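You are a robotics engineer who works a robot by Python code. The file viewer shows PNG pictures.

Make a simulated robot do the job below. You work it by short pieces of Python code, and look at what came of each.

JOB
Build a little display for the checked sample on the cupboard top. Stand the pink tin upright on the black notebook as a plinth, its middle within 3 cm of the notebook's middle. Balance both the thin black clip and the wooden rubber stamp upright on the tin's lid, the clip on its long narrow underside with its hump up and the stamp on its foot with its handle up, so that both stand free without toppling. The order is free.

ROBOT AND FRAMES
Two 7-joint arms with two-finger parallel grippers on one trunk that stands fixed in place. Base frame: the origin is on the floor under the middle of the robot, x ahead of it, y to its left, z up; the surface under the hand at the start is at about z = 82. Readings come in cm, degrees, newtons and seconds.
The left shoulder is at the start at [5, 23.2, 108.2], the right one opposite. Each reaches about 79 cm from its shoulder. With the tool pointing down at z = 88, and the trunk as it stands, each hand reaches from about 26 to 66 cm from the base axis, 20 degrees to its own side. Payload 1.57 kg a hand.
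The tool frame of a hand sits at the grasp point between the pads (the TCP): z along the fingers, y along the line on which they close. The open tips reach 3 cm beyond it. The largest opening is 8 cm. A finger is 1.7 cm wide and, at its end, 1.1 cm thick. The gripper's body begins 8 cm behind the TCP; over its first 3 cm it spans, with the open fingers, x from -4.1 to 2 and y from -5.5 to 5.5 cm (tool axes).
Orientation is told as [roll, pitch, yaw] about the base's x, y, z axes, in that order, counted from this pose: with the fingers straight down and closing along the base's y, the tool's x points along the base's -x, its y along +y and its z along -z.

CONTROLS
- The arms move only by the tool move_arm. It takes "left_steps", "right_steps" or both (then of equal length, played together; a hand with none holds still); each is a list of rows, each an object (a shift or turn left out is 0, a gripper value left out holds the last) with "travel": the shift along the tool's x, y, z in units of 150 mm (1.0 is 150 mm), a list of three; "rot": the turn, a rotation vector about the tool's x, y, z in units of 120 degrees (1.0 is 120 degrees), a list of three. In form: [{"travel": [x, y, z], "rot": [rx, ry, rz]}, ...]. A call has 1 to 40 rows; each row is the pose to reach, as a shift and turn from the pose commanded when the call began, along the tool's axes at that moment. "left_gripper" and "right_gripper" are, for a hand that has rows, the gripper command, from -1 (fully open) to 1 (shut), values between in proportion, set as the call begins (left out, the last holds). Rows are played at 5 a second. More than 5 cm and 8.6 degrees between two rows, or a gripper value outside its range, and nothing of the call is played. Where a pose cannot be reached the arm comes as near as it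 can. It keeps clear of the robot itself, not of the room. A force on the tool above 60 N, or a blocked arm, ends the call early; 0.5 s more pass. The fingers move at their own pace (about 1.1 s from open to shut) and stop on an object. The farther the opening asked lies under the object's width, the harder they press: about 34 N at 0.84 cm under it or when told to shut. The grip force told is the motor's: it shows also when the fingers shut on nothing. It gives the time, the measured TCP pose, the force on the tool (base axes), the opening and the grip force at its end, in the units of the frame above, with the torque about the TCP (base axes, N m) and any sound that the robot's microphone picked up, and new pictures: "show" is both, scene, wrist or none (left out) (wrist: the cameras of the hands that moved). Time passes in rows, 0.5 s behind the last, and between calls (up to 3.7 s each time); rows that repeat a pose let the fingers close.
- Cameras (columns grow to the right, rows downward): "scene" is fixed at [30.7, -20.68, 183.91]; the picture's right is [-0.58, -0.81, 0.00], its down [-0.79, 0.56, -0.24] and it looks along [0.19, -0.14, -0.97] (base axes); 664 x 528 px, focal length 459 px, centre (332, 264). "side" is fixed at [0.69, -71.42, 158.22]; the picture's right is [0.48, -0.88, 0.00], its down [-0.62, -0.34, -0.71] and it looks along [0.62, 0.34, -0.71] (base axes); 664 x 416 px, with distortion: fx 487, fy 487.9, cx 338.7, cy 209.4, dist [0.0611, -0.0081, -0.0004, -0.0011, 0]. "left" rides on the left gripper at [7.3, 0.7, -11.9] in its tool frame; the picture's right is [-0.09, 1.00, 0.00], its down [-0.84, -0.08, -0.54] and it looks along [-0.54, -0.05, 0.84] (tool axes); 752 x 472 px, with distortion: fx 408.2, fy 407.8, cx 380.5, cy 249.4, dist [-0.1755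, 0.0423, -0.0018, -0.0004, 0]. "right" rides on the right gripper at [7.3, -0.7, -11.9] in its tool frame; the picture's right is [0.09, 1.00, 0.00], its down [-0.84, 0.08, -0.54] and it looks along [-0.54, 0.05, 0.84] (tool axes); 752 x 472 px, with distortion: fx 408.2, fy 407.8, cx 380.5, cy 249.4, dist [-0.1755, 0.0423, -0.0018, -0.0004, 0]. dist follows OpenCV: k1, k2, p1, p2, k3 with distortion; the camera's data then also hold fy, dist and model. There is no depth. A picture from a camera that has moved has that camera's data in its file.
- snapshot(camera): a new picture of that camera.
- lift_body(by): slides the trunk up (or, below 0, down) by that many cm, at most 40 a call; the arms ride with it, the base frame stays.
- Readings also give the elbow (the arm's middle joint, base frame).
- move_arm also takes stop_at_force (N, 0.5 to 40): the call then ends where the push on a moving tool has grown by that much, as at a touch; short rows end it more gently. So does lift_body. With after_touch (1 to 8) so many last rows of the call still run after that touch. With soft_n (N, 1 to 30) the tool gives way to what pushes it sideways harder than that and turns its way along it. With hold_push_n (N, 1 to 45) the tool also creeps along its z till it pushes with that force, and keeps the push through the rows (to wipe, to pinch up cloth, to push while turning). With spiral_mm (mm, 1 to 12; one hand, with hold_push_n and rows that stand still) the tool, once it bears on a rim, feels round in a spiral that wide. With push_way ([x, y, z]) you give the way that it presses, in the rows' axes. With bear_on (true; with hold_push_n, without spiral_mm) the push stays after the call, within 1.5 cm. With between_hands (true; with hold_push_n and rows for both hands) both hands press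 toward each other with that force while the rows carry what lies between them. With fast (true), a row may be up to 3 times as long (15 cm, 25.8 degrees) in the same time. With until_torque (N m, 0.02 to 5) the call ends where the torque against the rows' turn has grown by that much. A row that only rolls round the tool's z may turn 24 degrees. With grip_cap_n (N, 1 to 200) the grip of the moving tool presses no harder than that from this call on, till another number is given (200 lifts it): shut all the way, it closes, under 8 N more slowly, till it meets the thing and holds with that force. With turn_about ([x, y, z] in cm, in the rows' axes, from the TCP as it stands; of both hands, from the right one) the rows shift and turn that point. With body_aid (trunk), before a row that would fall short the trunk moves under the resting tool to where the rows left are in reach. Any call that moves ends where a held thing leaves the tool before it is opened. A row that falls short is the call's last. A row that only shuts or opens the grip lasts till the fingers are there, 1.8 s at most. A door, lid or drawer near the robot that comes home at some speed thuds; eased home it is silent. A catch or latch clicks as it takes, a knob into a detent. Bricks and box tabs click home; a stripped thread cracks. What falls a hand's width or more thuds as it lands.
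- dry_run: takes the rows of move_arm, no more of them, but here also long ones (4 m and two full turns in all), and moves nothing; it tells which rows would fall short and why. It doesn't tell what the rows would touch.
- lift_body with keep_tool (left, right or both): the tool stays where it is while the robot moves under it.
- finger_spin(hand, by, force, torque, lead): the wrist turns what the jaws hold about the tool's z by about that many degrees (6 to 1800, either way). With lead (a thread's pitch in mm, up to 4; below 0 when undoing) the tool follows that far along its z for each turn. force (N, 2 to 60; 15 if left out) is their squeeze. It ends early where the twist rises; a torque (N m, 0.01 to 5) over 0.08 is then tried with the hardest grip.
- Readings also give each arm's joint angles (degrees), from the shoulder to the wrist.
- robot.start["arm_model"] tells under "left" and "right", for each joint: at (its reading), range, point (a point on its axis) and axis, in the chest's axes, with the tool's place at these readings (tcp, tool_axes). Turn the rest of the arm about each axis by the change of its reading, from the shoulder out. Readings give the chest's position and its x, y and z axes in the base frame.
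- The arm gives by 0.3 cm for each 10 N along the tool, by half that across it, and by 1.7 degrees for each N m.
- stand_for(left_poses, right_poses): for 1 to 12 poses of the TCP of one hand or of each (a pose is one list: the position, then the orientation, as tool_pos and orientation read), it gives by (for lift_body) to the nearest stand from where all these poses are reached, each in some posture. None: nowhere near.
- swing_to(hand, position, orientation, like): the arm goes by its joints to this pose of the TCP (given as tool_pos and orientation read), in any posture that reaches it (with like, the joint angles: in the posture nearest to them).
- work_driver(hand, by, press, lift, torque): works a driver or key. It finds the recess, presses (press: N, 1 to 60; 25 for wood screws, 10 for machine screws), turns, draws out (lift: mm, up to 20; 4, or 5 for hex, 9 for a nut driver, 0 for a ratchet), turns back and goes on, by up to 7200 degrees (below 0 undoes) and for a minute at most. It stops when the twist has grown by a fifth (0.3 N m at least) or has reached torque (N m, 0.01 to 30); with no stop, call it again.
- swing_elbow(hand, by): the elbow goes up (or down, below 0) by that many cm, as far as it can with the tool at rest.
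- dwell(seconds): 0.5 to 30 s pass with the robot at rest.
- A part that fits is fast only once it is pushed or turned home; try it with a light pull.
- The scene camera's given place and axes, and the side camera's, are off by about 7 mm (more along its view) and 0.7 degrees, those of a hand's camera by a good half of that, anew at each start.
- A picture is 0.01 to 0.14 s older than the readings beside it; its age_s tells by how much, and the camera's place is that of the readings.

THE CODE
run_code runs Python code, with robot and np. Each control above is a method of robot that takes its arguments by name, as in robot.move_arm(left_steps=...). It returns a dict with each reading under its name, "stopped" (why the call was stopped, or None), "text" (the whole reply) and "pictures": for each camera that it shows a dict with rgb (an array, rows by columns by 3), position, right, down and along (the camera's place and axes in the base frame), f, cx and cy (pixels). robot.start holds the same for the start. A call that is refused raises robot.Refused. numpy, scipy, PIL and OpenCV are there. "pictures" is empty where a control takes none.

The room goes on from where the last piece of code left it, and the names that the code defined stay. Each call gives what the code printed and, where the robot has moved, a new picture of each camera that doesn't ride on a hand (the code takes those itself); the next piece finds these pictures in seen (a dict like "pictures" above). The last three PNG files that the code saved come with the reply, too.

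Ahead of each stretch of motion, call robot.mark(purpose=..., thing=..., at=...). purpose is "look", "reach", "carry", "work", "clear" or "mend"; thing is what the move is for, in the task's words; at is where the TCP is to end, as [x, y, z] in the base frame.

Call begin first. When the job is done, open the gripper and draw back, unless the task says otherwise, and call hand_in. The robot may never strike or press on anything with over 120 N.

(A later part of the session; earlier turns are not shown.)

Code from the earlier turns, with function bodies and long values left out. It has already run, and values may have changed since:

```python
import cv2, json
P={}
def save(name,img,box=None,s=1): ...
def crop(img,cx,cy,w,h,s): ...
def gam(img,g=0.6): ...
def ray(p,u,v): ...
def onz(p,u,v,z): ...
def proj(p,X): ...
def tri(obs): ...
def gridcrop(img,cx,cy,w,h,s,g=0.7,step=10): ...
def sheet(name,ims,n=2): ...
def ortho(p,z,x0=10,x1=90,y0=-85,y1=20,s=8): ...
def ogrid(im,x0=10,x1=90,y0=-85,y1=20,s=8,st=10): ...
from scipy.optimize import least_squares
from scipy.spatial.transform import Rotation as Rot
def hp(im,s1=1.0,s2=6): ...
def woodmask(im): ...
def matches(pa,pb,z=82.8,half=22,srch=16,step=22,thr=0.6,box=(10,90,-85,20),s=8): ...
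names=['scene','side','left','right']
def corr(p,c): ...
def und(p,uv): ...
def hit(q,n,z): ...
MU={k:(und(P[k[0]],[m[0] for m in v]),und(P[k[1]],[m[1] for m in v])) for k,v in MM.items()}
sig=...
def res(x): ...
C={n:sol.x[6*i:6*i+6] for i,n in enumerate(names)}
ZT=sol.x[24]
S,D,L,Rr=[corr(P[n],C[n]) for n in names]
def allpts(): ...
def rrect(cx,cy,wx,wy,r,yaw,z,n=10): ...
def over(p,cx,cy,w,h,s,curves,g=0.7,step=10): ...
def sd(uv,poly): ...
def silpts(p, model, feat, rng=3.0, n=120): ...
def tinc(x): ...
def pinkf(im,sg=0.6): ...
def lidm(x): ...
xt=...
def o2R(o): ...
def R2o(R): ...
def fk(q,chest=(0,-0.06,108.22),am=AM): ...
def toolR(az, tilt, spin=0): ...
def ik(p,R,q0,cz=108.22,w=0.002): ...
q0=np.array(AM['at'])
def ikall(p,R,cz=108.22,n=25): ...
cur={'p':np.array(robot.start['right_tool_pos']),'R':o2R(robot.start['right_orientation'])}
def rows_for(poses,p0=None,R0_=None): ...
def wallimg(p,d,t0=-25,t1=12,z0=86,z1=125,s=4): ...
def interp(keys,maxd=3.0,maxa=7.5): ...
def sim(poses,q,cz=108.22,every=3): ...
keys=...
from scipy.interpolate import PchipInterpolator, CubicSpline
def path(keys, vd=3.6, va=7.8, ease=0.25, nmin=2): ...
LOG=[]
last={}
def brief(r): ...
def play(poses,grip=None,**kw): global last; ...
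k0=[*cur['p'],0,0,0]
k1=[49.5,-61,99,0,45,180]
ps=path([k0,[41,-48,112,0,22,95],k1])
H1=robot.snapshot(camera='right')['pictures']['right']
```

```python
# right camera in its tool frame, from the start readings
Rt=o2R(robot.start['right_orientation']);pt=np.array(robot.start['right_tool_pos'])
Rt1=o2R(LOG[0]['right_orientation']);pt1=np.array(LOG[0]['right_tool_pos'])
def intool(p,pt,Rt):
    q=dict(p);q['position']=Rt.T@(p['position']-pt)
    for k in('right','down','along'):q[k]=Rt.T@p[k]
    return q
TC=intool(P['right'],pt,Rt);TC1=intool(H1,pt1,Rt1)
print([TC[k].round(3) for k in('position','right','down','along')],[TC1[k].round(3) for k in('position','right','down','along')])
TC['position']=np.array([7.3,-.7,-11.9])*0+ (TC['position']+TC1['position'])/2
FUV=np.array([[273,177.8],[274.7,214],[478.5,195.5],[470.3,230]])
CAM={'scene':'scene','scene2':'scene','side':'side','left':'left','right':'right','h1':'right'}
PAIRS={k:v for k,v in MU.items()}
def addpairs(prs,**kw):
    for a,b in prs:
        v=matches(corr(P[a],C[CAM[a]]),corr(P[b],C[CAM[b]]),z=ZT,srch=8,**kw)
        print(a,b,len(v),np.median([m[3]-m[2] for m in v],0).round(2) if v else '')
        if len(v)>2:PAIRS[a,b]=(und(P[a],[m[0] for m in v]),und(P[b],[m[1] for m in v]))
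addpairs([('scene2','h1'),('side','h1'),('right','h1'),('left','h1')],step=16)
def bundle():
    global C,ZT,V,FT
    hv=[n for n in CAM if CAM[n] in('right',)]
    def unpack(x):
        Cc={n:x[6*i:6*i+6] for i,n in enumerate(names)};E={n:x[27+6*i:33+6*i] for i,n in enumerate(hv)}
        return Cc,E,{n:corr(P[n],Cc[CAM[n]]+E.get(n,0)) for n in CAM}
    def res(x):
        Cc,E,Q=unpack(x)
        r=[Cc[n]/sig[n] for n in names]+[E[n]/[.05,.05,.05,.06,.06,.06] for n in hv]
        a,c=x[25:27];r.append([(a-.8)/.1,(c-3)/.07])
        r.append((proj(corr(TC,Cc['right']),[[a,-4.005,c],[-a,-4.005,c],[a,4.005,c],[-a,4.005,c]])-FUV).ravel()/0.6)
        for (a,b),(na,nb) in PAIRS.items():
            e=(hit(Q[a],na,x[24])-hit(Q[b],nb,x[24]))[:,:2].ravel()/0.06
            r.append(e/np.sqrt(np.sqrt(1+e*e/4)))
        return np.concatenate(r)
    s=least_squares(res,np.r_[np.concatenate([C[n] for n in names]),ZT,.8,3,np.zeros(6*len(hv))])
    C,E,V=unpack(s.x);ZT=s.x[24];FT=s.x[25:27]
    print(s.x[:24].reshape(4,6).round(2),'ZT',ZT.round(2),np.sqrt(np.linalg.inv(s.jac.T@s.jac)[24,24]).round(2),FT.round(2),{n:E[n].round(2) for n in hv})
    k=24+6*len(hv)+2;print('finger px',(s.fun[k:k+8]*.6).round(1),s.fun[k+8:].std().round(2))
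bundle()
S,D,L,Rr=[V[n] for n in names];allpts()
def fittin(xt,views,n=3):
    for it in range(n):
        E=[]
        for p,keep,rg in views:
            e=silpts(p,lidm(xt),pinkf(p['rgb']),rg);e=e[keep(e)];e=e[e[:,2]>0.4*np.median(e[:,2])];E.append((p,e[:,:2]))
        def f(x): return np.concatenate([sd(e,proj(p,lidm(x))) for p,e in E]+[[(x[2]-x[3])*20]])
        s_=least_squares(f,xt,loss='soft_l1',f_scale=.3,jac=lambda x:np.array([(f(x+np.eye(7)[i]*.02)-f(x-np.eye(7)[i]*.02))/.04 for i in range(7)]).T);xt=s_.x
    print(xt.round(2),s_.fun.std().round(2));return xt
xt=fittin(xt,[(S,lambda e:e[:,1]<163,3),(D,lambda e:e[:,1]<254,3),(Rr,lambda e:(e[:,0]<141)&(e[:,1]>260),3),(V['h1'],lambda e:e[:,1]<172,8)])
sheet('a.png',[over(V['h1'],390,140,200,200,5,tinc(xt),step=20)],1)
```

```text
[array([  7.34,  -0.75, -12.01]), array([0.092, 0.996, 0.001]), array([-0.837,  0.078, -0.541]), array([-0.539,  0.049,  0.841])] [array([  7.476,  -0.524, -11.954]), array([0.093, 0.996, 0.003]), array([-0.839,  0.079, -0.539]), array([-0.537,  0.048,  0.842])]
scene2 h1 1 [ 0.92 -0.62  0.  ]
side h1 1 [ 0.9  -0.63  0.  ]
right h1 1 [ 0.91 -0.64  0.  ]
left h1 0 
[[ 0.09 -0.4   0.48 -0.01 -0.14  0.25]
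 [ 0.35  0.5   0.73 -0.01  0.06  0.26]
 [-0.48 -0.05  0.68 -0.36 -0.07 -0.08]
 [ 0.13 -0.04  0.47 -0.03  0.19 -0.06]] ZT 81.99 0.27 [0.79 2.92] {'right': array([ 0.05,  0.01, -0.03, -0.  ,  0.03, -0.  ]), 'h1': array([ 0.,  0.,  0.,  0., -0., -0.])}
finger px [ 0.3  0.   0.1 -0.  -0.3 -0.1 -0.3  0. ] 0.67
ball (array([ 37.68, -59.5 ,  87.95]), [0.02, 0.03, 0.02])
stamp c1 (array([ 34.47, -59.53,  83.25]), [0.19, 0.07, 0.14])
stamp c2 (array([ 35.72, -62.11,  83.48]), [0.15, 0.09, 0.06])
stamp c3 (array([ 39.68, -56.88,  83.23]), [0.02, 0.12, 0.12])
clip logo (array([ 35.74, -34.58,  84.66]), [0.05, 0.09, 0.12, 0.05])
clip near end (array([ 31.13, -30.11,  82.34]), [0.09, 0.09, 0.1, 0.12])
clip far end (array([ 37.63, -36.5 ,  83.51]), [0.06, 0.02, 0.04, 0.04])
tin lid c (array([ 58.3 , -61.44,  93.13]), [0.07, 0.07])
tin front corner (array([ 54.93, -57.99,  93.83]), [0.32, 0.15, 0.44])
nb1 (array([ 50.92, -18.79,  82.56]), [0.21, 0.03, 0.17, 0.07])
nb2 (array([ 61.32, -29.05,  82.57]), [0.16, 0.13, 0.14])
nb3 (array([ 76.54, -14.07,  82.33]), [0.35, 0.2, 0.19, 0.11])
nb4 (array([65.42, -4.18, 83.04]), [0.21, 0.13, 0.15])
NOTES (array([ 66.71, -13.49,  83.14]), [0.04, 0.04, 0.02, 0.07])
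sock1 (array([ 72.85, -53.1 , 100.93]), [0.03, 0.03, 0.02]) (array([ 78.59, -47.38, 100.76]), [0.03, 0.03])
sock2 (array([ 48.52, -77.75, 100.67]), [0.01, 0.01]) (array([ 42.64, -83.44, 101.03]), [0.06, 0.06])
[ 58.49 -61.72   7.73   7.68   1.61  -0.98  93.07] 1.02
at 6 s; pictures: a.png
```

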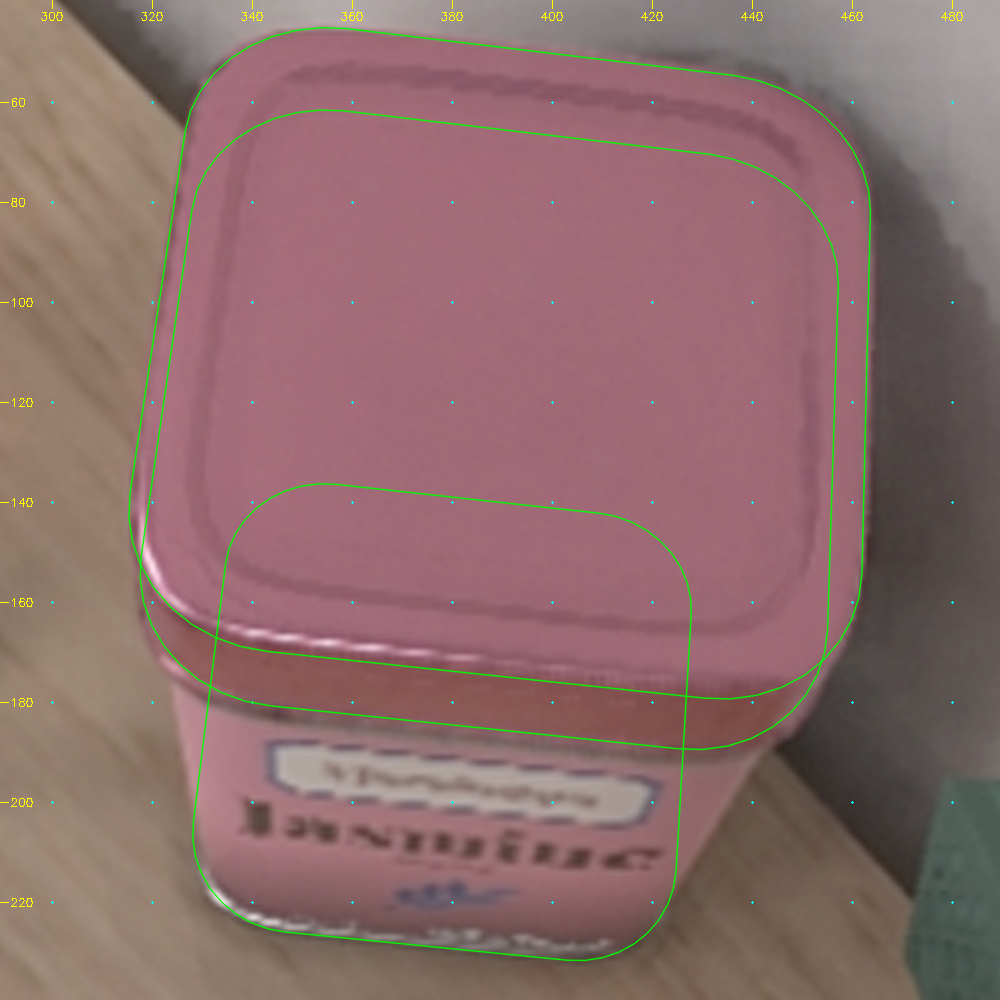

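```python
def addpairs(prs,srch=14,**kw):
    for a,b in prs:
        v=matches(corr(P[a],C[CAM[a]]),corr(P[b],C[CAM[b]]),z=ZT,srch=srch,**kw)
        if len(v)>2:
            d=np.array([m[3]-m[2] for m in v]);md=np.median(d,0);v=[m for m,x in zip(v,d) if np.linalg.norm(x-md)<.6]
            print(a,b,len(v),md.round(2));PAIRS[a,b]=(und(P[a],[m[0] for m in v]),und(P[b],[m[1] for m in v]))
        else: print(a,b,'few')
addpairs([('scene2','h1'),('scene','h1'),('side','h1'),('right','h1'),('left','h1')],step=16,thr=.5)
TC['position']=np.array([7.3,-.7,-11.9])+0.0
print(LOG[0]['text'])
bundle()
S,D,L,Rr=[V[n] for n in names];allpts()
xt=fittin(xt,[(S,lambda e:e[:,1]<163,3),(D,lambda e:e[:,1]<254,3),(Rr,lambda e:(e[:,0]<141)&(e[:,1]>260),3),(V['h1'],lambda e:e[:,1]<172,8)])
sheet('a.png',[over(V['h1'],390,140,200,200,5,tinc(xt),step=20)],1)
```

```text
scene2 h1 49 [ 0.22 -0.35  0.  ]
scene h1 63 [ 0.22 -0.33  0.  ]
side h1 60 [ 0.23 -0.29  0.  ]
right h1 60 [ 0.24 -0.24  0.  ]
left h1 22 [ 0.24 -0.34  0.  ]
time_s: 5.8
left_tool_pos: [40.82, -4.15, 117.1]
left_orientation: [0.0, 0.1, 0.1]
left_force: [0.4, 0.5, -0.6]
left_ft_torque: [-0.02, -0.01, 0.03]
left_width: 8.02
left_grasp_force: 0.1
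left_joint angles: [125.3, -5.9, -80.5, 50.4, -64.2, 115.2, -114.7]
left_elbow: [28.61, 18.04, 125.36]
right_tool_pos: [49.52, -60.95, 99.05]
right_orientation: [0.2, 44.6, -179.9]
right_force: [0.8, -0.1, 0.5]
right_ft_torque: [-0.03, 0.01, 0.0]
right_width: 8.01
right_grasp_force: 0.1
right_joint angles: [-5.7, 103.1, 0.0, 75.0, -61.4, 45.0, -21.0]
right_elbow: [7.61, -51.98, 114.78]
right joints allow a turn about the tool's z of: [260.0, -150.0]
trunk travel left (down, up): [-25.0, 19.3]
chest position: [0.0, -0.06, 108.22]
chest axes: [[1.0, 0.0, 0.0], [0.0, 1.0, 0.0], [0.0, 0.0, 1.0]]
[[-0.08 -0.1   0.05  0.24 -0.07  0.26]
 [ 0.44  0.35  0.25 -0.06  0.12  0.25]
 [-0.34 -0.    0.62 -0.44 -0.11 -0.1 ]
 [ 0.23 -0.04  0.31 -0.01  0.07 -0.12]] ZT 81.87 0.11 [0.79 2.85] {'right': array([ 0.  ,  0.06, -0.01, -0.08,  0.02,  0.02]), 'h1': array([-0.03,  0.06,  0.  ,  0.03, -0.03, -0.04])}
finger px [ 0.3 -0.2  0.1 -0.3 -0.1 -0.1 -0.1 -0.1] 0.8
ball (array([ 37.77, -59.71,  87.87]), [0.02, 0.02, 0.03])
stamp c1 (array([ 34.54, -59.75,  83.13]), [0.19, 0.07, 0.14])
stamp c2 (array([ 35.8 , -62.35,  83.37]), [0.15, 0.1, 0.06])
stamp c3 (array([ 39.78, -57.08,  83.12]), [0.02, 0.12, 0.12])
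clip logo (array([ 35.83, -34.64,  84.56]), [0.05, 0.09, 0.12, 0.05])
clip near end (array([ 31.19, -30.14,  82.22]), [0.09, 0.1, 0.1, 0.12])
clip far end (array([ 37.72, -36.57,  83.4 ]), [0.06, 0.02, 0.04, 0.04])
tin lid c (array([ 58.51, -61.67,  93.11]), [0.06, 0.06])
tin front corner (array([ 55.12, -58.2 ,  93.8 ]), [0.33, 0.15, 0.45])
nb1 (array([ 51.09, -18.78,  82.45]), [0.21, 0.03, 0.17, 0.07])
nb2 (array([ 61.56, -29.1 ,  82.46]), [0.16, 0.13, 0.15])
nb3 (array([ 76.88, -14.04,  82.21]), [0.36, 0.2, 0.19, 0.11])
nb4 (array([65.67, -4.09, 82.93]), [0.21, 0.12, 0.15])
NOTES (array([ 66.98, -13.45,  83.02]), [0.04, 0.04, 0.02, 0.06])
sock1 (array([ 73.15, -53.27, 100.96]), [0.04, 0.05, 0.02]) (array([ 78.94, -47.52, 100.77]), [0.01, 0.01])
sock2 (array([ 48.64, -78.07, 100.72]), [0.01, 0.01]) (array([ 42.73, -83.8 , 101.09]), [0.09, 0.09])
[ 58.38 -61.72   7.67   7.64   1.59  -0.9   93.34] 0.44
at 6 s; pictures: a.png
```

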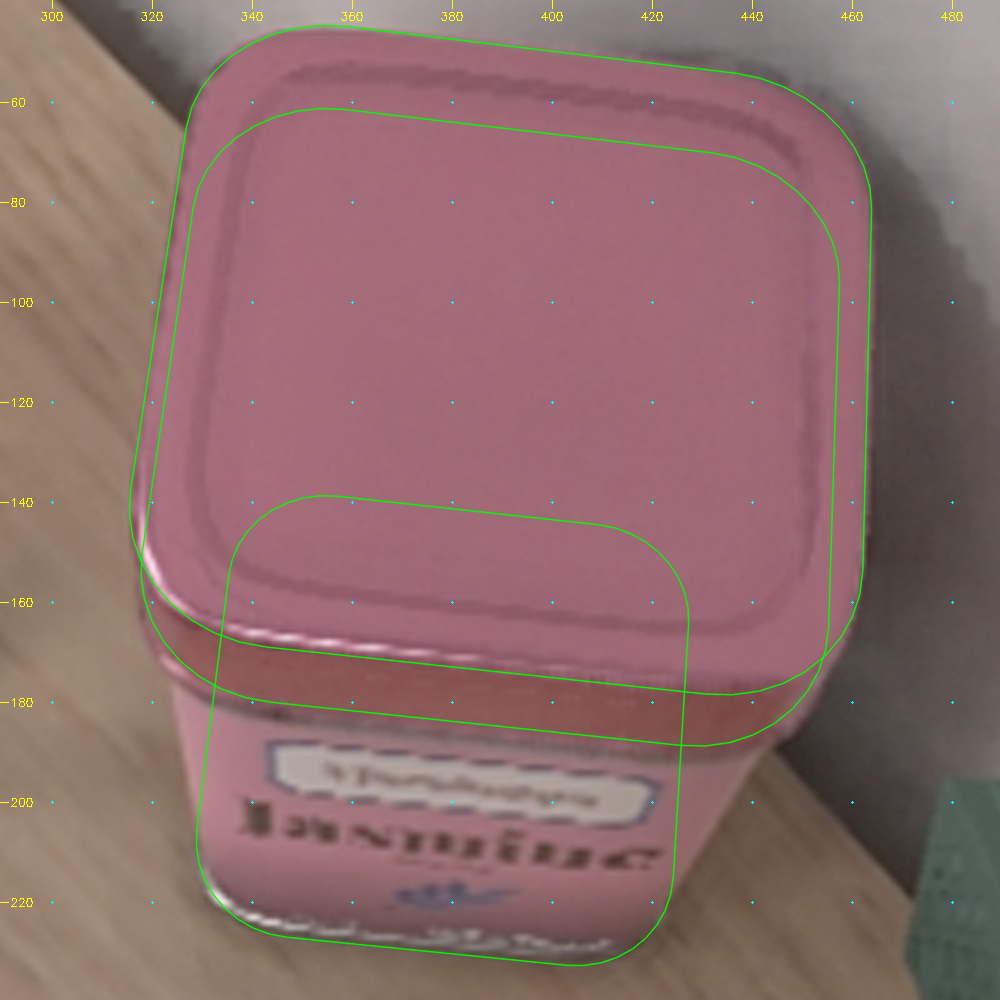

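```python
k2=[52.3,-61.62,89.3,-0.9,45,180]
r=play(path([k1,[50.5,-61.5,93,-0.7,45,180],k2],vd=2.6))
P['h2']=H2=robot.snapshot(camera='right')['pictures']['right'];CAM['h2']='right';save('a.png',H2['rgb'],None,2)
```

```text
{'stopped': None, 'time_s': 7.5, 'left_tool_pos': [40.82, -4.14, 117.11], 'right_tool_pos': [52.32, -61.45, 89.38], 'right_orientation': [0.1, 44.7, 179.2], 'right_force': [-0.5, 0.2, 0.1], 'right_ft_torque': [0.04, 0.01, -0.02], 'right_width': 8.01, 'right_grasp_force': 0.0, 'right_joint angles': [-43.5, 105.2, 18.8, 68.2, -45.8, 29.6, -32.5], 'right_elbow': [11.9, -51.27, 112.76], 'chest position': [0.0, -0.06, 108.22]}
err [0.02 0.17 0.08] [-0.07  0.3   0.03]
at 8 s; pictures: scene, side, a.png
```

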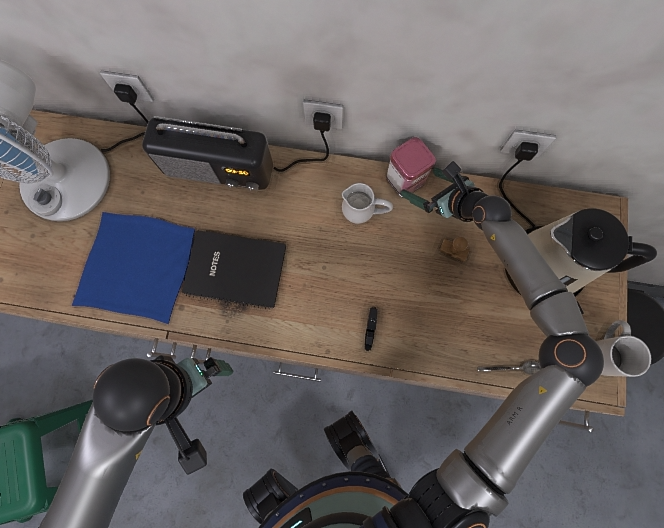

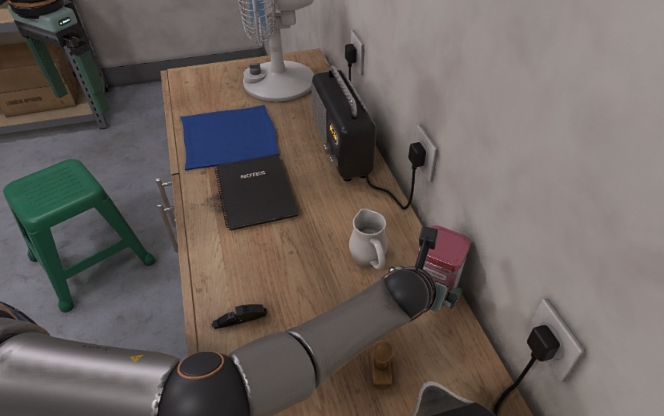

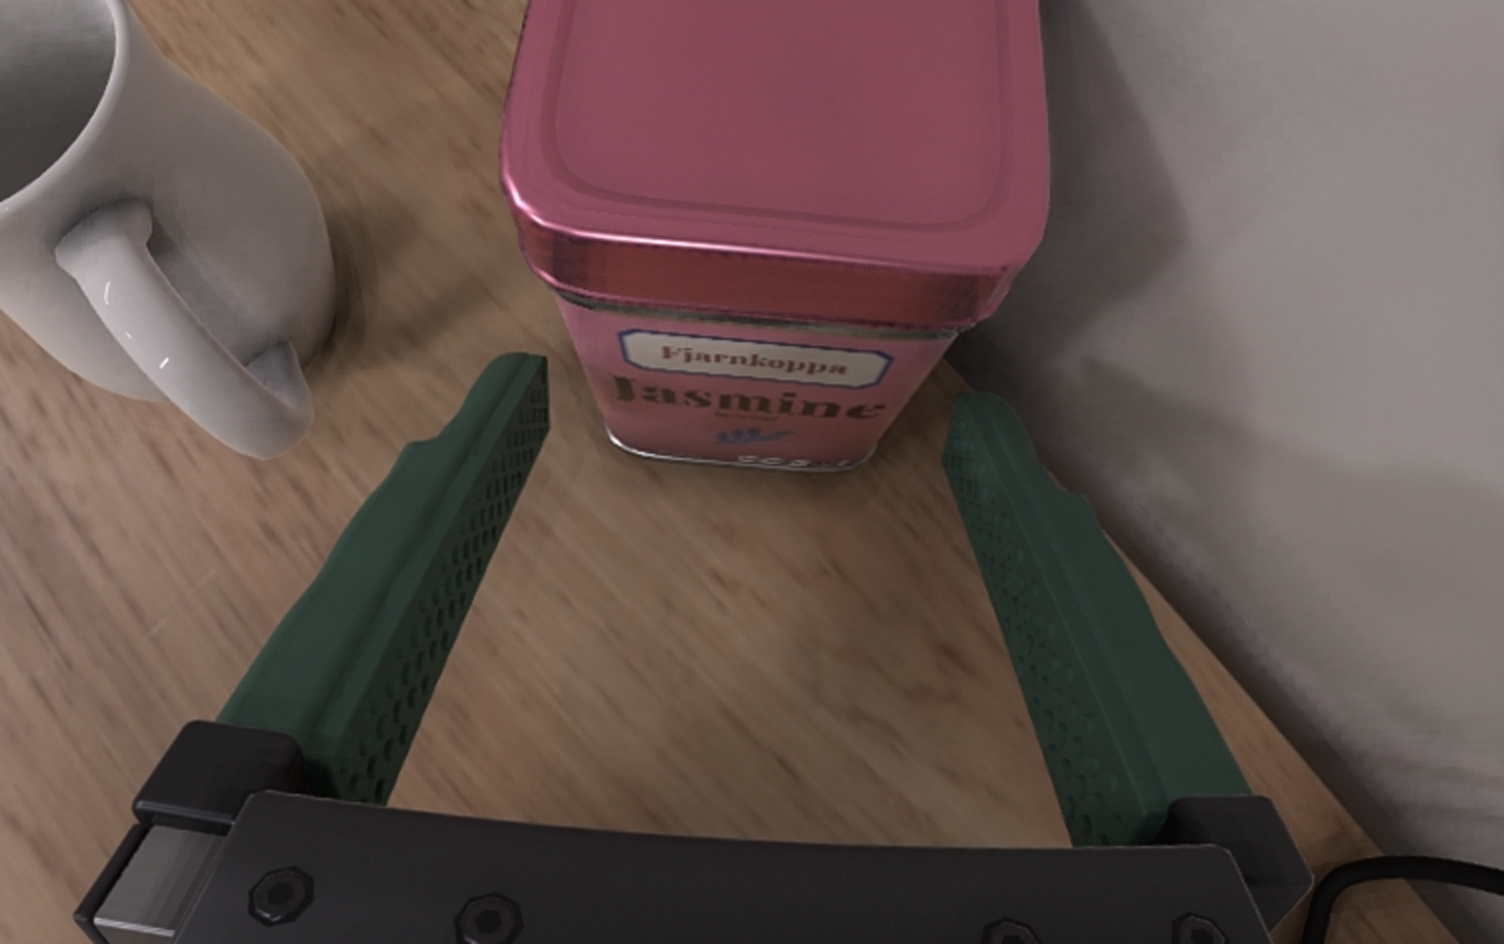

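```python
def handview(pic,p,R):
    t=corr(TC,C['right']);q=dict(pic);q['position']=p+R@t['position']
    for k in('right','down','along'):q[k]=R@t[k]
    return q
addpairs([('h1','h2'),('scene','h2'),('right','h2')],step=14,thr=.5)
bundle();S,D,L,Rr=[V[n] for n in names]
xt=fittin(xt,[(S,lambda e:e[:,1]<163,3),(D,lambda e:e[:,1]<254,3),(Rr,lambda e:(e[:,0]<141)&(e[:,1]>260),3),(V['h1'],lambda e:e[:,1]<172,8),(V['h2'],lambda e:(e[:,1]<135)&(e[:,1]>5),10)])
hv=handview(H2,cur['p'],toolR(-.9,44.7,180));print(hv['position'],V['h2']['position'])
e=silpts(hv,lidm(xt),pinkf(H2['rgb']),12,300);e=e[(e[:,1]<135)&(e[:,1]>5)][:,:2]
def f(y):
    x=xt.copy();x[1]=y[0];x[2]=x[3]=y[1];x[5]=y[2];x[0]=y[3];return np.r_[sd(e,proj(hv,lidm(x))),(y[3]-xt[0])*10]
s=least_squares(f,[xt[1],xt[3],xt[5],xt[0]],loss='soft_l1',jac=lambda x:np.array([(f(x+np.eye(4)[i]*.02)-f(x-np.eye(4)[i]*.02))/.04 for i in range(4)]).T);print('tin in commanded frame',s.x.round(2))
x=xt.copy();x[1]=s.x[0];x[2]=x[3]=s.x[1];x[5]=s.x[2];x[0]=s.x[3]
sheet('a.png',[over(hv,385,130,320,260,4,tinc(x)+[rrect(x[0],x[1],7.4,7.4,1.45,x[5],z) for z in(90,87)],step=20)],1)
```

```text
h1 h2 8 [-0.11  0.28  0.  ]
scene h2 9 [-0.05  0.24  0.  ]
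right h2 8 [0.05 0.24 0.  ]
[[-0.07 -0.11  0.15  0.21 -0.08  0.24]
 [ 0.41  0.34  0.38 -0.05  0.09  0.23]
 [-0.36 -0.02  0.61 -0.43 -0.09 -0.12]
 [ 0.23 -0.04  0.31 -0.    0.09 -0.16]] ZT 81.94 0.1 [0.79 2.86] {'right': array([ 0.02,  0.06,  0.01, -0.08,  0.04,  0.05]), 'h1': array([-0.11,  0.07, -0.01,  0.02, -0.09, -0.03]), 'h2': array([ 0.1 , -0.01, -0.  ,  0.01,  0.06, -0.04])}
finger px [ 0.3 -0.3  0.  -0.4 -0.1 -0.  -0.2  0. ] 0.8
[ 58.32 -61.64   7.76   7.62   1.59  -0.81  93.33] 0.78
[ 49.24027422 -61.11505271 102.61370242] [ 49.30937604 -61.08897645 102.75129255]
tin in commanded frame [-61.66   7.49  -1.31  57.97]
at 8 s; pictures: a.png
```

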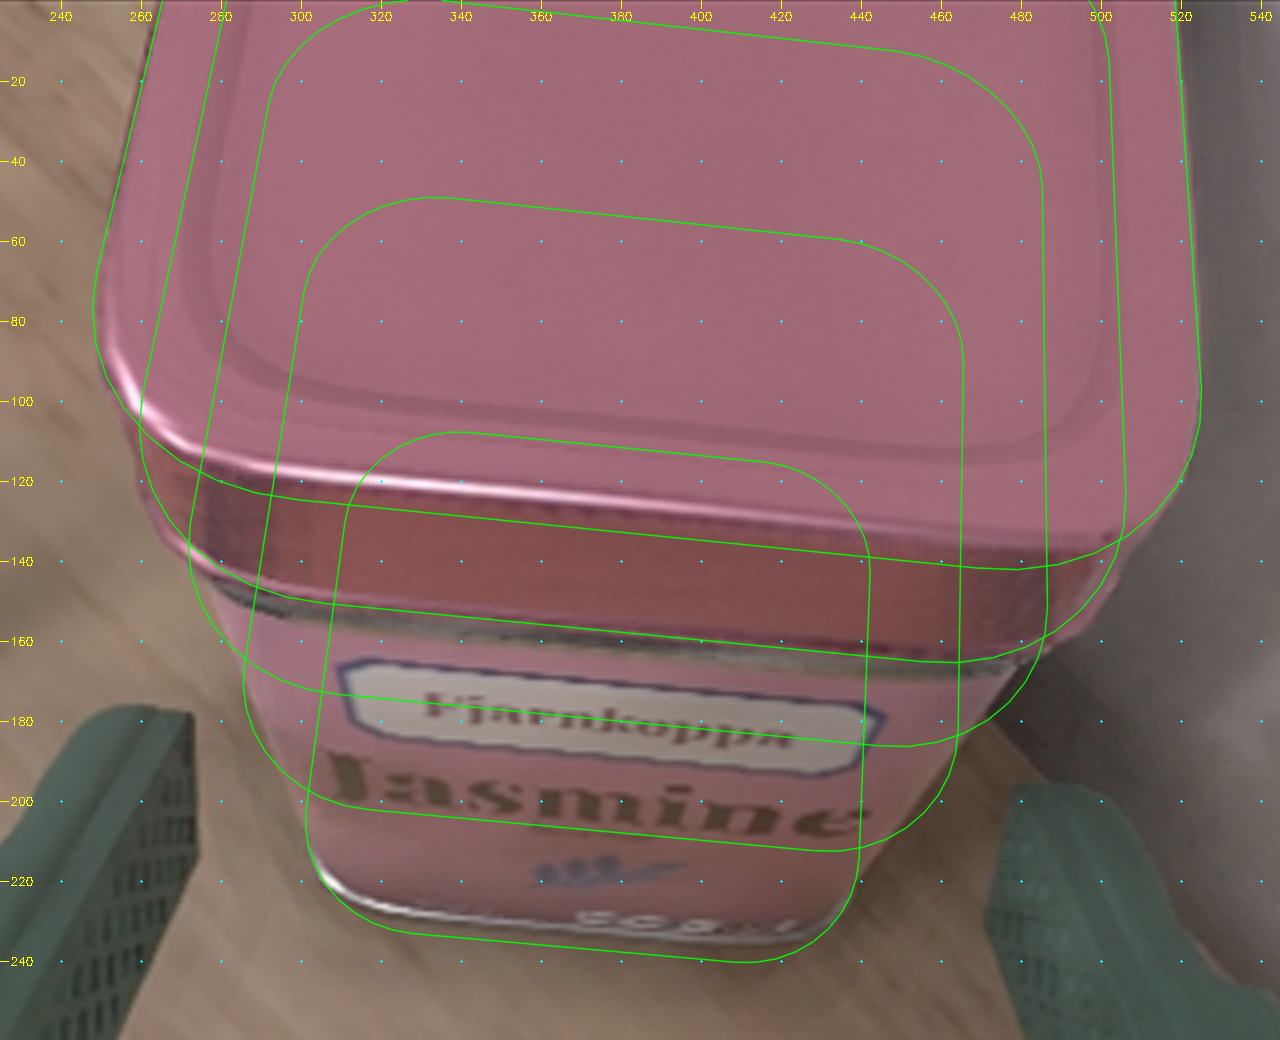

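```python
k3=[56.3,-61.65,88.8,-1.0,45,180]
r=play(path([k2,k3],vd=1.5),stop_at_force=6)
if not r['stopped']:
    r=play([(cur['p'],cur['R'])],grip=1,grip_cap_n=22)
H3=robot.snapshot(camera='right')['pictures']['right'];save('a.png',H3['rgb'],None,2)
```

```text
{'stopped': None, 'time_s': 9.7, 'left_tool_pos': [40.82, -4.16, 117.1], 'right_tool_pos': [56.26, -61.49, 88.73], 'right_orientation': [0.1, 44.7, 179.2], 'right_force': [-0.1, 0.6, 0.2], 'right_ft_torque': [-0.01, -0.02, 0.01], 'right_width': 8.01, 'right_grasp_force': 0.0, 'right_joint angles': [-61.8, 113.3, 30.8, 56.4, -32.4, 30.2, -40.3], 'right_elbow': [17.15, -50.12, 112.63], 'chest position': [0.0, -0.06, 108.22]}
err [-0.04  0.16 -0.07] [-0.07  0.3   0.13]
{'stopped': None, 'time_s': 10.8, 'left_tool_pos': [40.83, -4.16, 117.1], 'right_tool_pos': [56.25, -61.51, 88.74], 'right_orientation': [0.0, 44.8, 179.1], 'right_force': [0.2, -1.0, -0.4], 'right_ft_torque': [0.02, -0.1, 0.0], 'right_width': 7.35, 'right_grasp_force': 20.4, 'right_joint angles': [-61.9, 113.1, 30.9, 56.5, -32.3, 30.2, -40.4], 'right_elbow': [16.79, -50.04, 112.46], 'chest position': [0.0, -0.07, 108.22]}
err [-0.05  0.14 -0.06] [0.  0.2 0.1]
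at 11 s; pictures: scene, side, a.png
```

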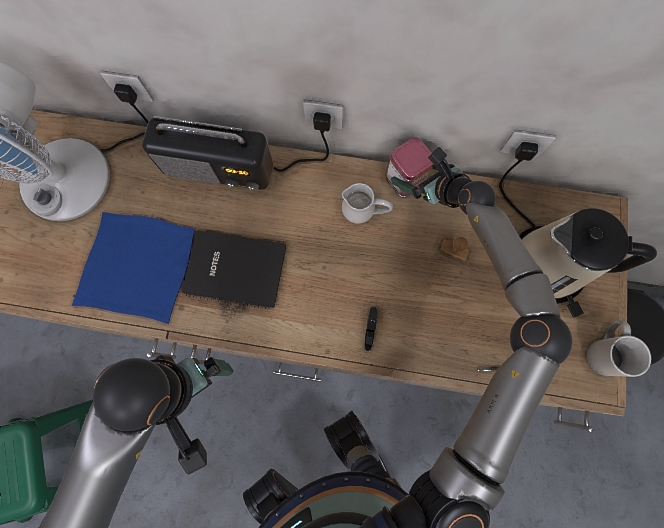

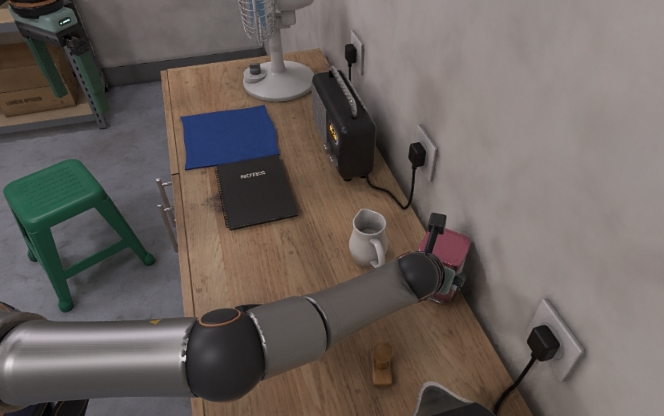

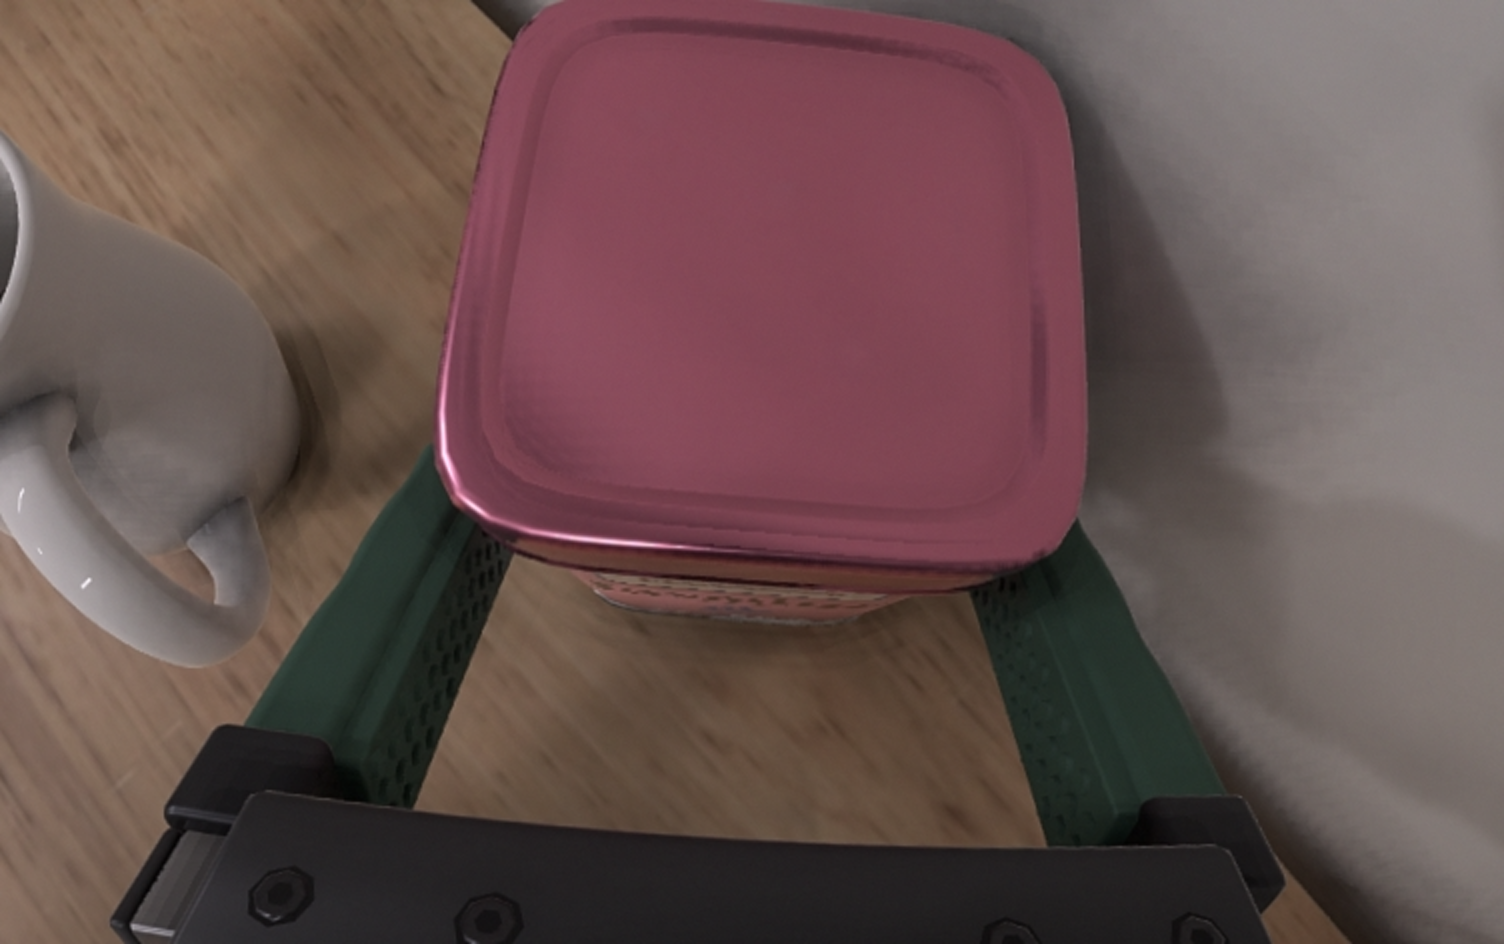

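```python
NB=np.array([63.75,-16.5])
def tinpose(az,z,c=NB): return [c[0]-2.0*np.cos(np.radians(az)),c[1]-2.0*np.sin(np.radians(az)),z,az,45,180]
for az in(0,20,45,-20):
    keys=[k3,[55.2,-60.9,94,-1,45,180],[52.5,-56,102.5,az*.15,45,180],[54,-42,103,az*.5,45,180],tinpose(az,97),tinpose(az,91)]
    ps=path(keys);print(az,len(ps),robot.dry_run(right_steps=rows_for(ps))['text'])
qn=np.array(last['right_joint angles'])
q=sim(ps,qn)
```

```text
0 20 right hand would fall short: row 18, 19, 20 (row 18: joint 1, 2 at its end (1 is at the shoulder); short by 1.3 cm and 0.0 degrees; another posture of the arm reaches the last pose; with body_aid the robot looks for a place from which the rows are in reach)
20 20 every row is in reach
45 20 every row is in reach
-20 21 right hand would fall short: row 17, 18, 19, 20, 21 (row 17: joint 1, 2 at its end (1 is at the shoulder); short by 1.8 cm and 1.0 degrees; another posture of the arm reaches the last pose; with body_aid the robot looks for a place from which the rows are in reach)
0 [ 56. -62.  90.] [-58. 113.  29.  58. -35.  31. -38.] 0.01 el [ 16. -50. 113.] wr [ 41. -61. 105.]
3 [ 54. -59.  99.] [-26. 113.   9.  71. -50.  37. -21.] 0.02 el [ 12. -50. 118.] wr [ 39. -59. 114.]
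6 [ 53. -51. 103.] [-12. 128.  -6.  92. -55.  27.   5.] 0.01 el [ 11. -47. 125.] wr [ 38. -50. 118.]
9 [ 54. -41. 103.] [-18. 147.  -4. 104. -72.  19.  46.] 0.05 el [ 14. -39. 131.] wr [ 40. -38. 118.]
12 [ 57. -31. 102.] [-30. 147.  21. 105. -96.  38.  78.] 0.01 el [ 19. -39. 129.] wr [ 42. -27. 117.]
15 [ 60. -22. 101.] [ -57.  147.   58.   96. -110.   66.   86.] 0.03 el [ 27. -38. 121.] wr [ 46. -17. 115.]
18 [ 62. -16.  94.] [ -66.  147.   61.   99. -120.   64.   94.] 4.74 el [ 29. -38. 118.] wr [ 45. -16. 110.]
20 [ 62. -16.  91.] [ -66.  147.   57.  100. -122.   60.   98.] 5.59 el [ 29. -38. 118.] wr [ 45. -16. 108.]
at 11 s; pictures: scene, side
```

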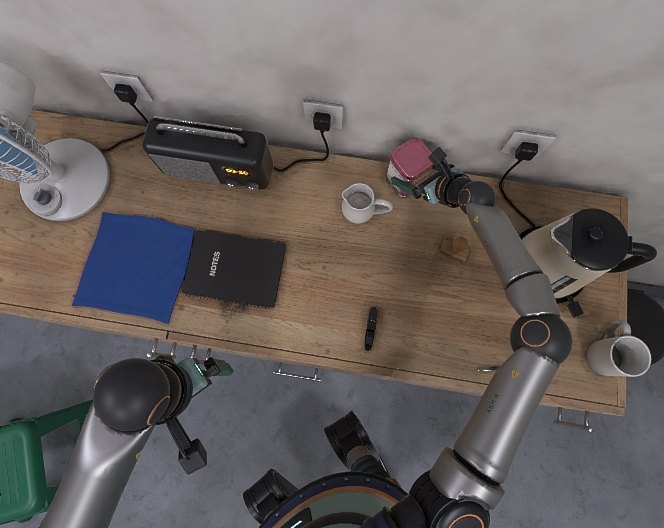

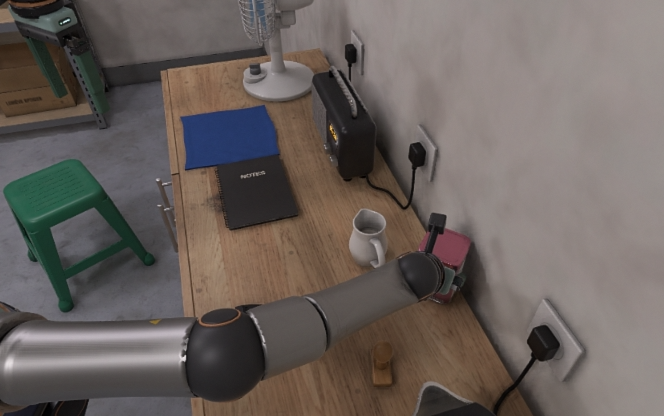

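```python
k4=tinpose(45,91.3)
keys=[k3,[55.4,-61.0,93,-1,45,180],[53.8,-59.3,100,0,45,180],[53,-53,103,7,45,180],[55.5,-38,103,24,45,180],[61.5,-20.5,97.5,43,45,180],k4]
ps=path(keys,vd=3.4);print(len(ps),robot.dry_run(right_steps=rows_for(ps))['text'])
robot.mark(purpose='carry',thing='pink tin',at=[k4[0],k4[1],89.6])
r=play(ps)
H4=robot.snapshot(camera='right')['pictures']['right'];L4=robot.snapshot(camera='left')['pictures']['left']
save('a.png',np.vstack([H4['rgb'],L4['rgb']]),None,1.5)
```

```text
20 every row is in reach
{'stopped': None, 'time_s': 15.3, 'left_tool_pos': [40.85, -4.16, 117.09], 'right_tool_pos': [62.43, -17.78, 91.46], 'right_orientation': [-0.2, 44.7, -135.3], 'right_force': [-0.5, -0.4, -3.2], 'right_ft_torque': [-0.01, 0.02, 0.03], 'right_width': 7.35, 'right_grasp_force': 19.8, 'right_joint angles': [-65.3, 143.9, 43.9, 79.2, -34.4, 24.6, -37.2], 'right_elbow': [28.1, -39.34, 117.22], 'chest position': [0.02, -0.06, 108.22]}
err [0.09 0.13 0.16] [-0.11  0.31 -0.16]
at 15 s; pictures: scene, side, a.png
```

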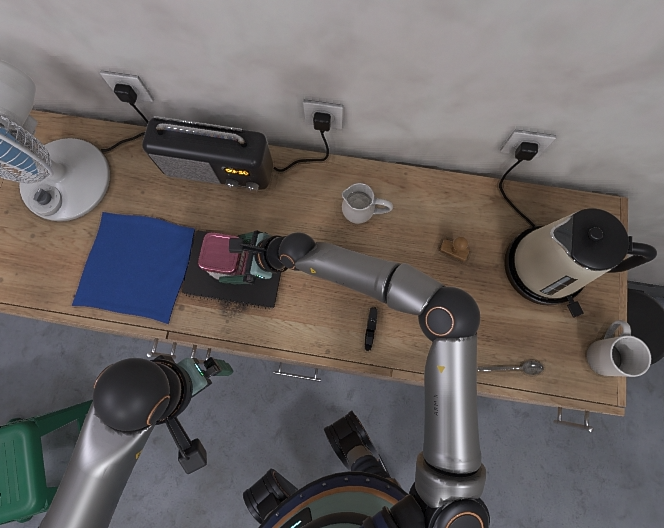

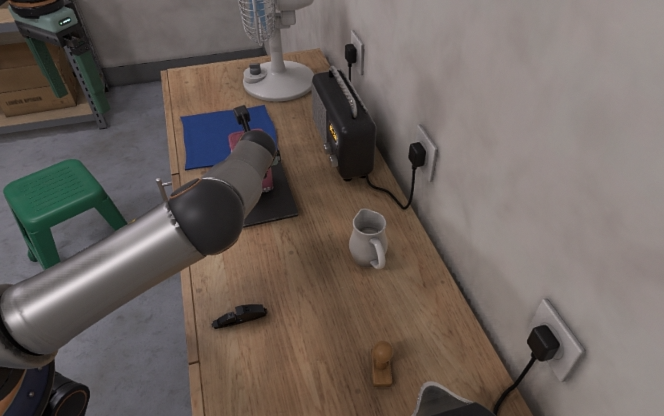

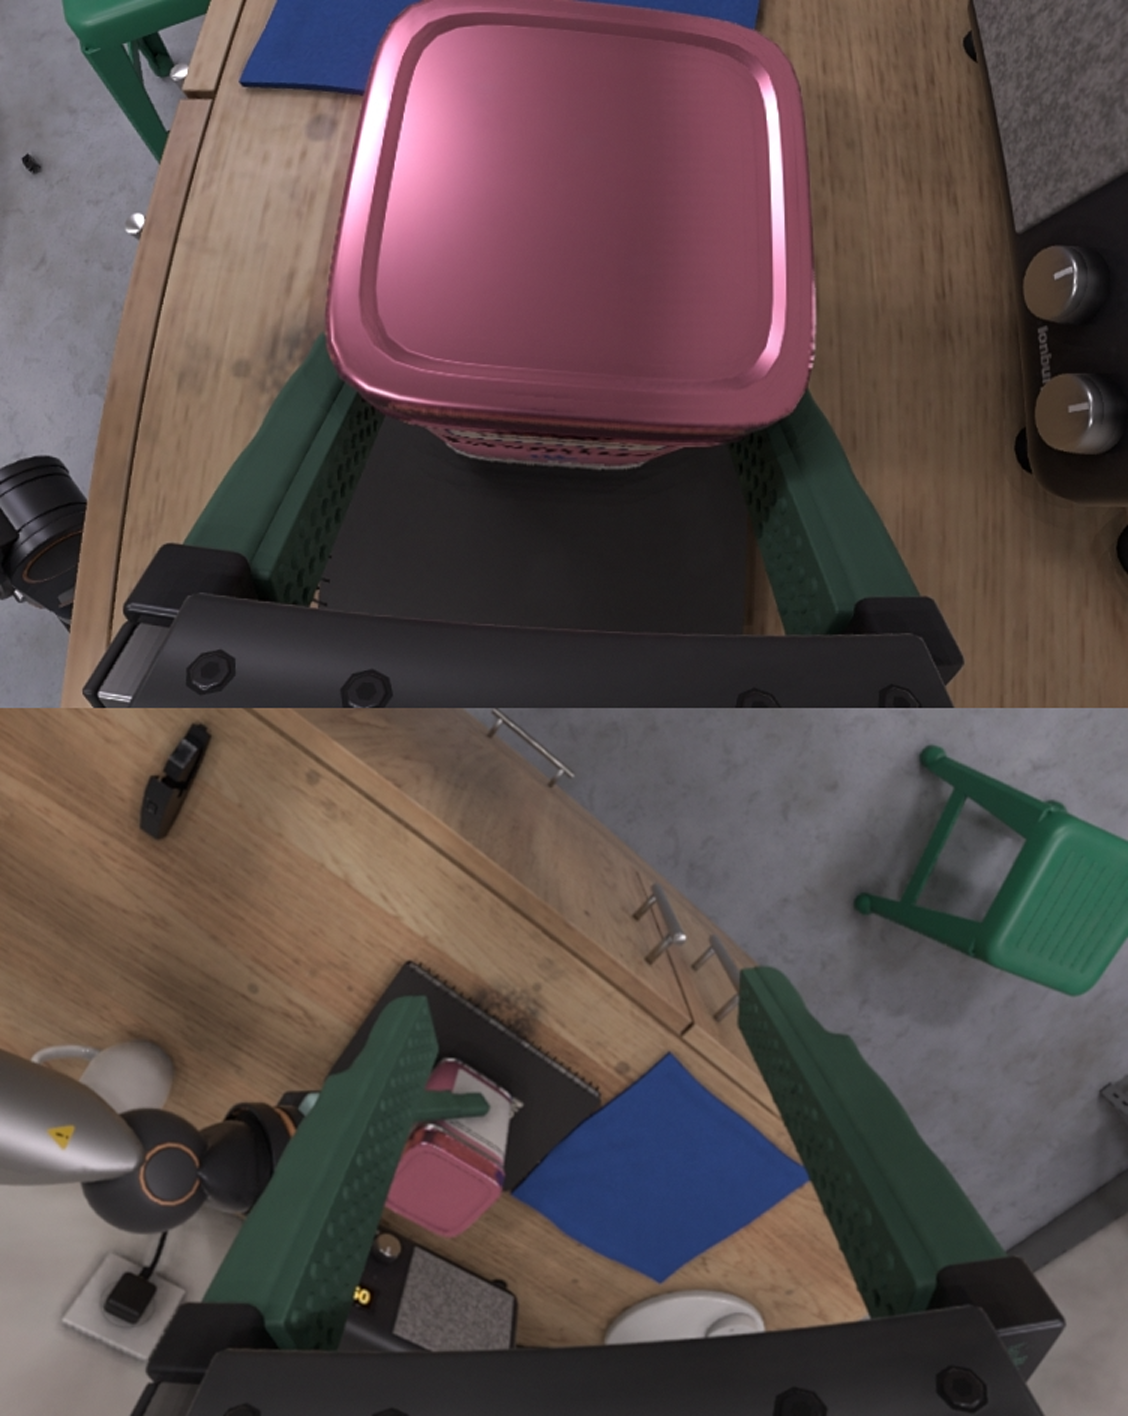

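```python
R4=cur['R'];p4=cur['p'].copy()
ps=[(np.array([p4[0],p4[1],z]),R4) for z in [90.9,90.5,90.2,90.0,89.8,89.6,89.45,89.3,89.15,89.0,88.85]]
print(robot.dry_run(right_steps=rows_for(ps))['text'])
r=play(ps,stop_at_force=4)
sheet('a.png',[gridcrop(H4['rgb'],30,108,60,60,8)],1)
```

```text
every row is in reach
{'stopped': "stopped in row 7 (right hand): the force on the tool changed by as much as was asked; the commanded pose now lies on the row's line, as far along as the tool got", 'time_s': 17.1, 'left_tool_pos': [40.84, -4.14, 117.1], 'right_tool_pos': [62.33, -17.75, 90.06], 'right_orientation': [-0.2, 44.9, -135.3], 'right_force': [0.8, 0.1, -0.6], 'right_ft_torque': [0.04, -0.04, 0.02], 'right_width': 7.35, 'right_grasp_force': 20.8, 'right_joint angles': [-66.8, 144.3, 43.2, 79.0, -32.5, 22.8, -39.6], 'right_elbow': [28.37, -39.39, 116.59], 'chest position': [-0.09, 0.07, 108.27]}
time_s: 17.1
left_tool_pos: [40.84, -4.14, 117.1]
left_orientation: [0.0, 0.1, 0.1]
left_force: [0.0, 0.0, 0.3]
left_ft_torque: [-0.01, -0.01, 0.01]
left_width: 8.02
left_grasp_force: 0.1
left_joint angles: [125.0, -5.7, -80.5, 51.0, -64.2, 114.9, -114.5]
left_elbow: [28.74, 18.33, 125.48]
right_tool_pos: [62.33, -17.75, 90.06]
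right_orientation: [-0.2, 44.9, -135.3]
right_force: [0.8, 0.1, -0.6]
right_ft_torque: [0.04, -0.04, 0.02]
right_width: 7.35
right_grasp_force: 20.8
right_joint angles: [-66.8, 144.3, 43.2, 79.0, -32.5, 22.8, -39.6]
right_elbow: [28.37, -39.39, 116.59]
right joints allow a turn about the tool's z of: [220.0, -130.0]
trunk travel left (down, up): [-25.2, 19.1]
chest position: [-0.09, 0.07, 108.27]
chest axes: [[1.0, 0.0, 0.0], [0.0, 1.0, 0.0], [0.0, 0.0, 1.0]]
stopped in row 7 (right hand): the force on the tool changed by as much as was asked; the commanded pose now lies on the row's line, as far along as the tool got
err [-0.01  0.16  1.21] [ 0.03  0.17 -0.16]
at 17 s; pictures: scene, side, a.png
```

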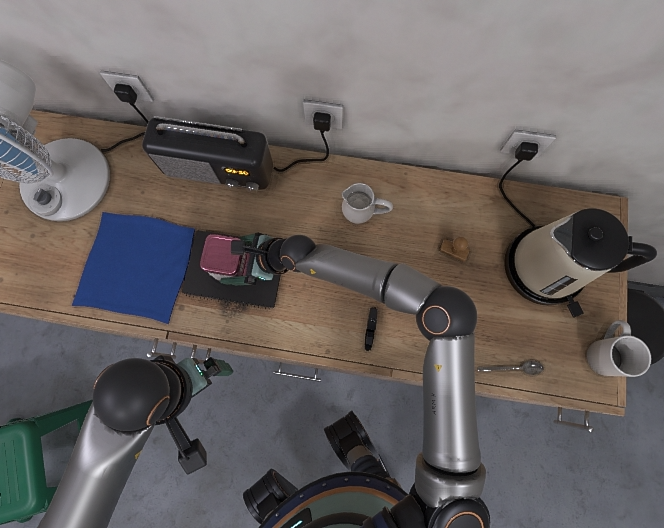

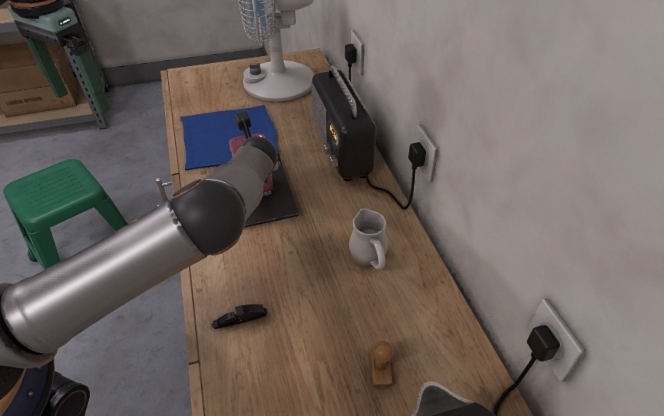

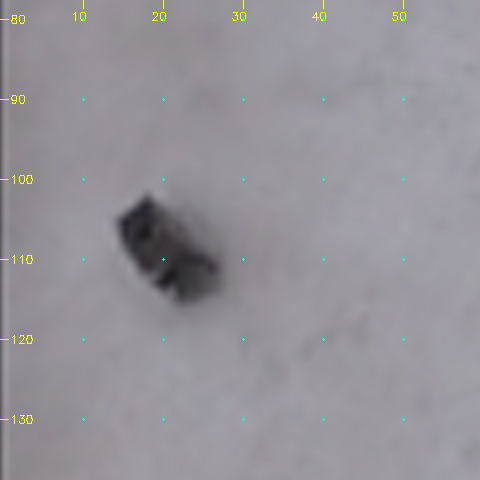

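```python
X=onz(corr(H4,C['right']),21,109,0);print('floor bit',X.round(1),[proj(V[n],X).round(0) for n in('scene','side','left','right')])
S2=corr(seen['scene'],C['scene']);D2=corr(seen['side'],C['side'])
def ortho_g(p,z,cx,cy,h=7,s=40,g=.5):
    im=gam(ortho(p,z,cx-h,cx+h,cy-h,cy+h,s),g);return ogrid(im,cx-h,cx+h,cy-h,cy+h,s,2)
sheet('a.png',[ortho_g(p,83.0,34.5,-33.5) for p in(S2,D2,L,Rr)])
# side profile of the clip, on its middle plane
def profile(p,c,az,off=0,h=6,s=60,z0=81,z1=87):
    d=np.array([np.cos(np.radians(az)),np.sin(np.radians(az)),0]);n=np.array([-d[1],d[0],0])
    T,Z=np.meshgrid(np.arange(-h,h,1/s),np.arange(z1,z0,-1/s));X=np.r_[c,0]+off*n+T.ravel()[:,None]*d+Z.ravel()[:,None]*np.array([0,0,1])
    uv=proj(p,X).reshape(T.shape+(2,)).astype(np.float32);im=gam(cv2.remap(p['rgb'],uv[...,0],uv[...,1],cv2.INTER_CUBIC),.5).copy()
    for t in range(-h+1,h):
        cv2.putText(im,str(t),(int((t+h)*s)-5,12),0,.4,(255,255,0),1)
        for z in range(int(z0)+1,int(z1)):cv2.circle(im,(int((t+h)*s),int((z1-z)*s)),1,(0,255,255),-1);cv2.putText(im,str(z),(2,int((z1-z)*s)+4),0,.4,(255,255,0),1)
    return im
sheet('b.png',[profile(D2,[34.5,-33.4],-45,-.8),profile(D2,[34.5,-33.4],-45,.8),profile(L,[34.5,-33.4],-45,.8),profile(L,[34.5,-33.4],-45,-.8)])
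u,v=proj(V['right'],X)[0];u2,v2=proj(V['left'],X)[0];sheet('c.png',[gridcrop(P['right']['rgb'],u,v,80,80,5),gridcrop(P['left']['rgb'],u2,v2,80,80,5)])
```

```text
floor bit [22.8 99.2  0. ] [array([[ 68., 603.]]), array([[-49., 321.]]), array([[734., -56.]]), array([[761.,  68.]])]
at 17 s; pictures: a.png, b.png, c.png
```

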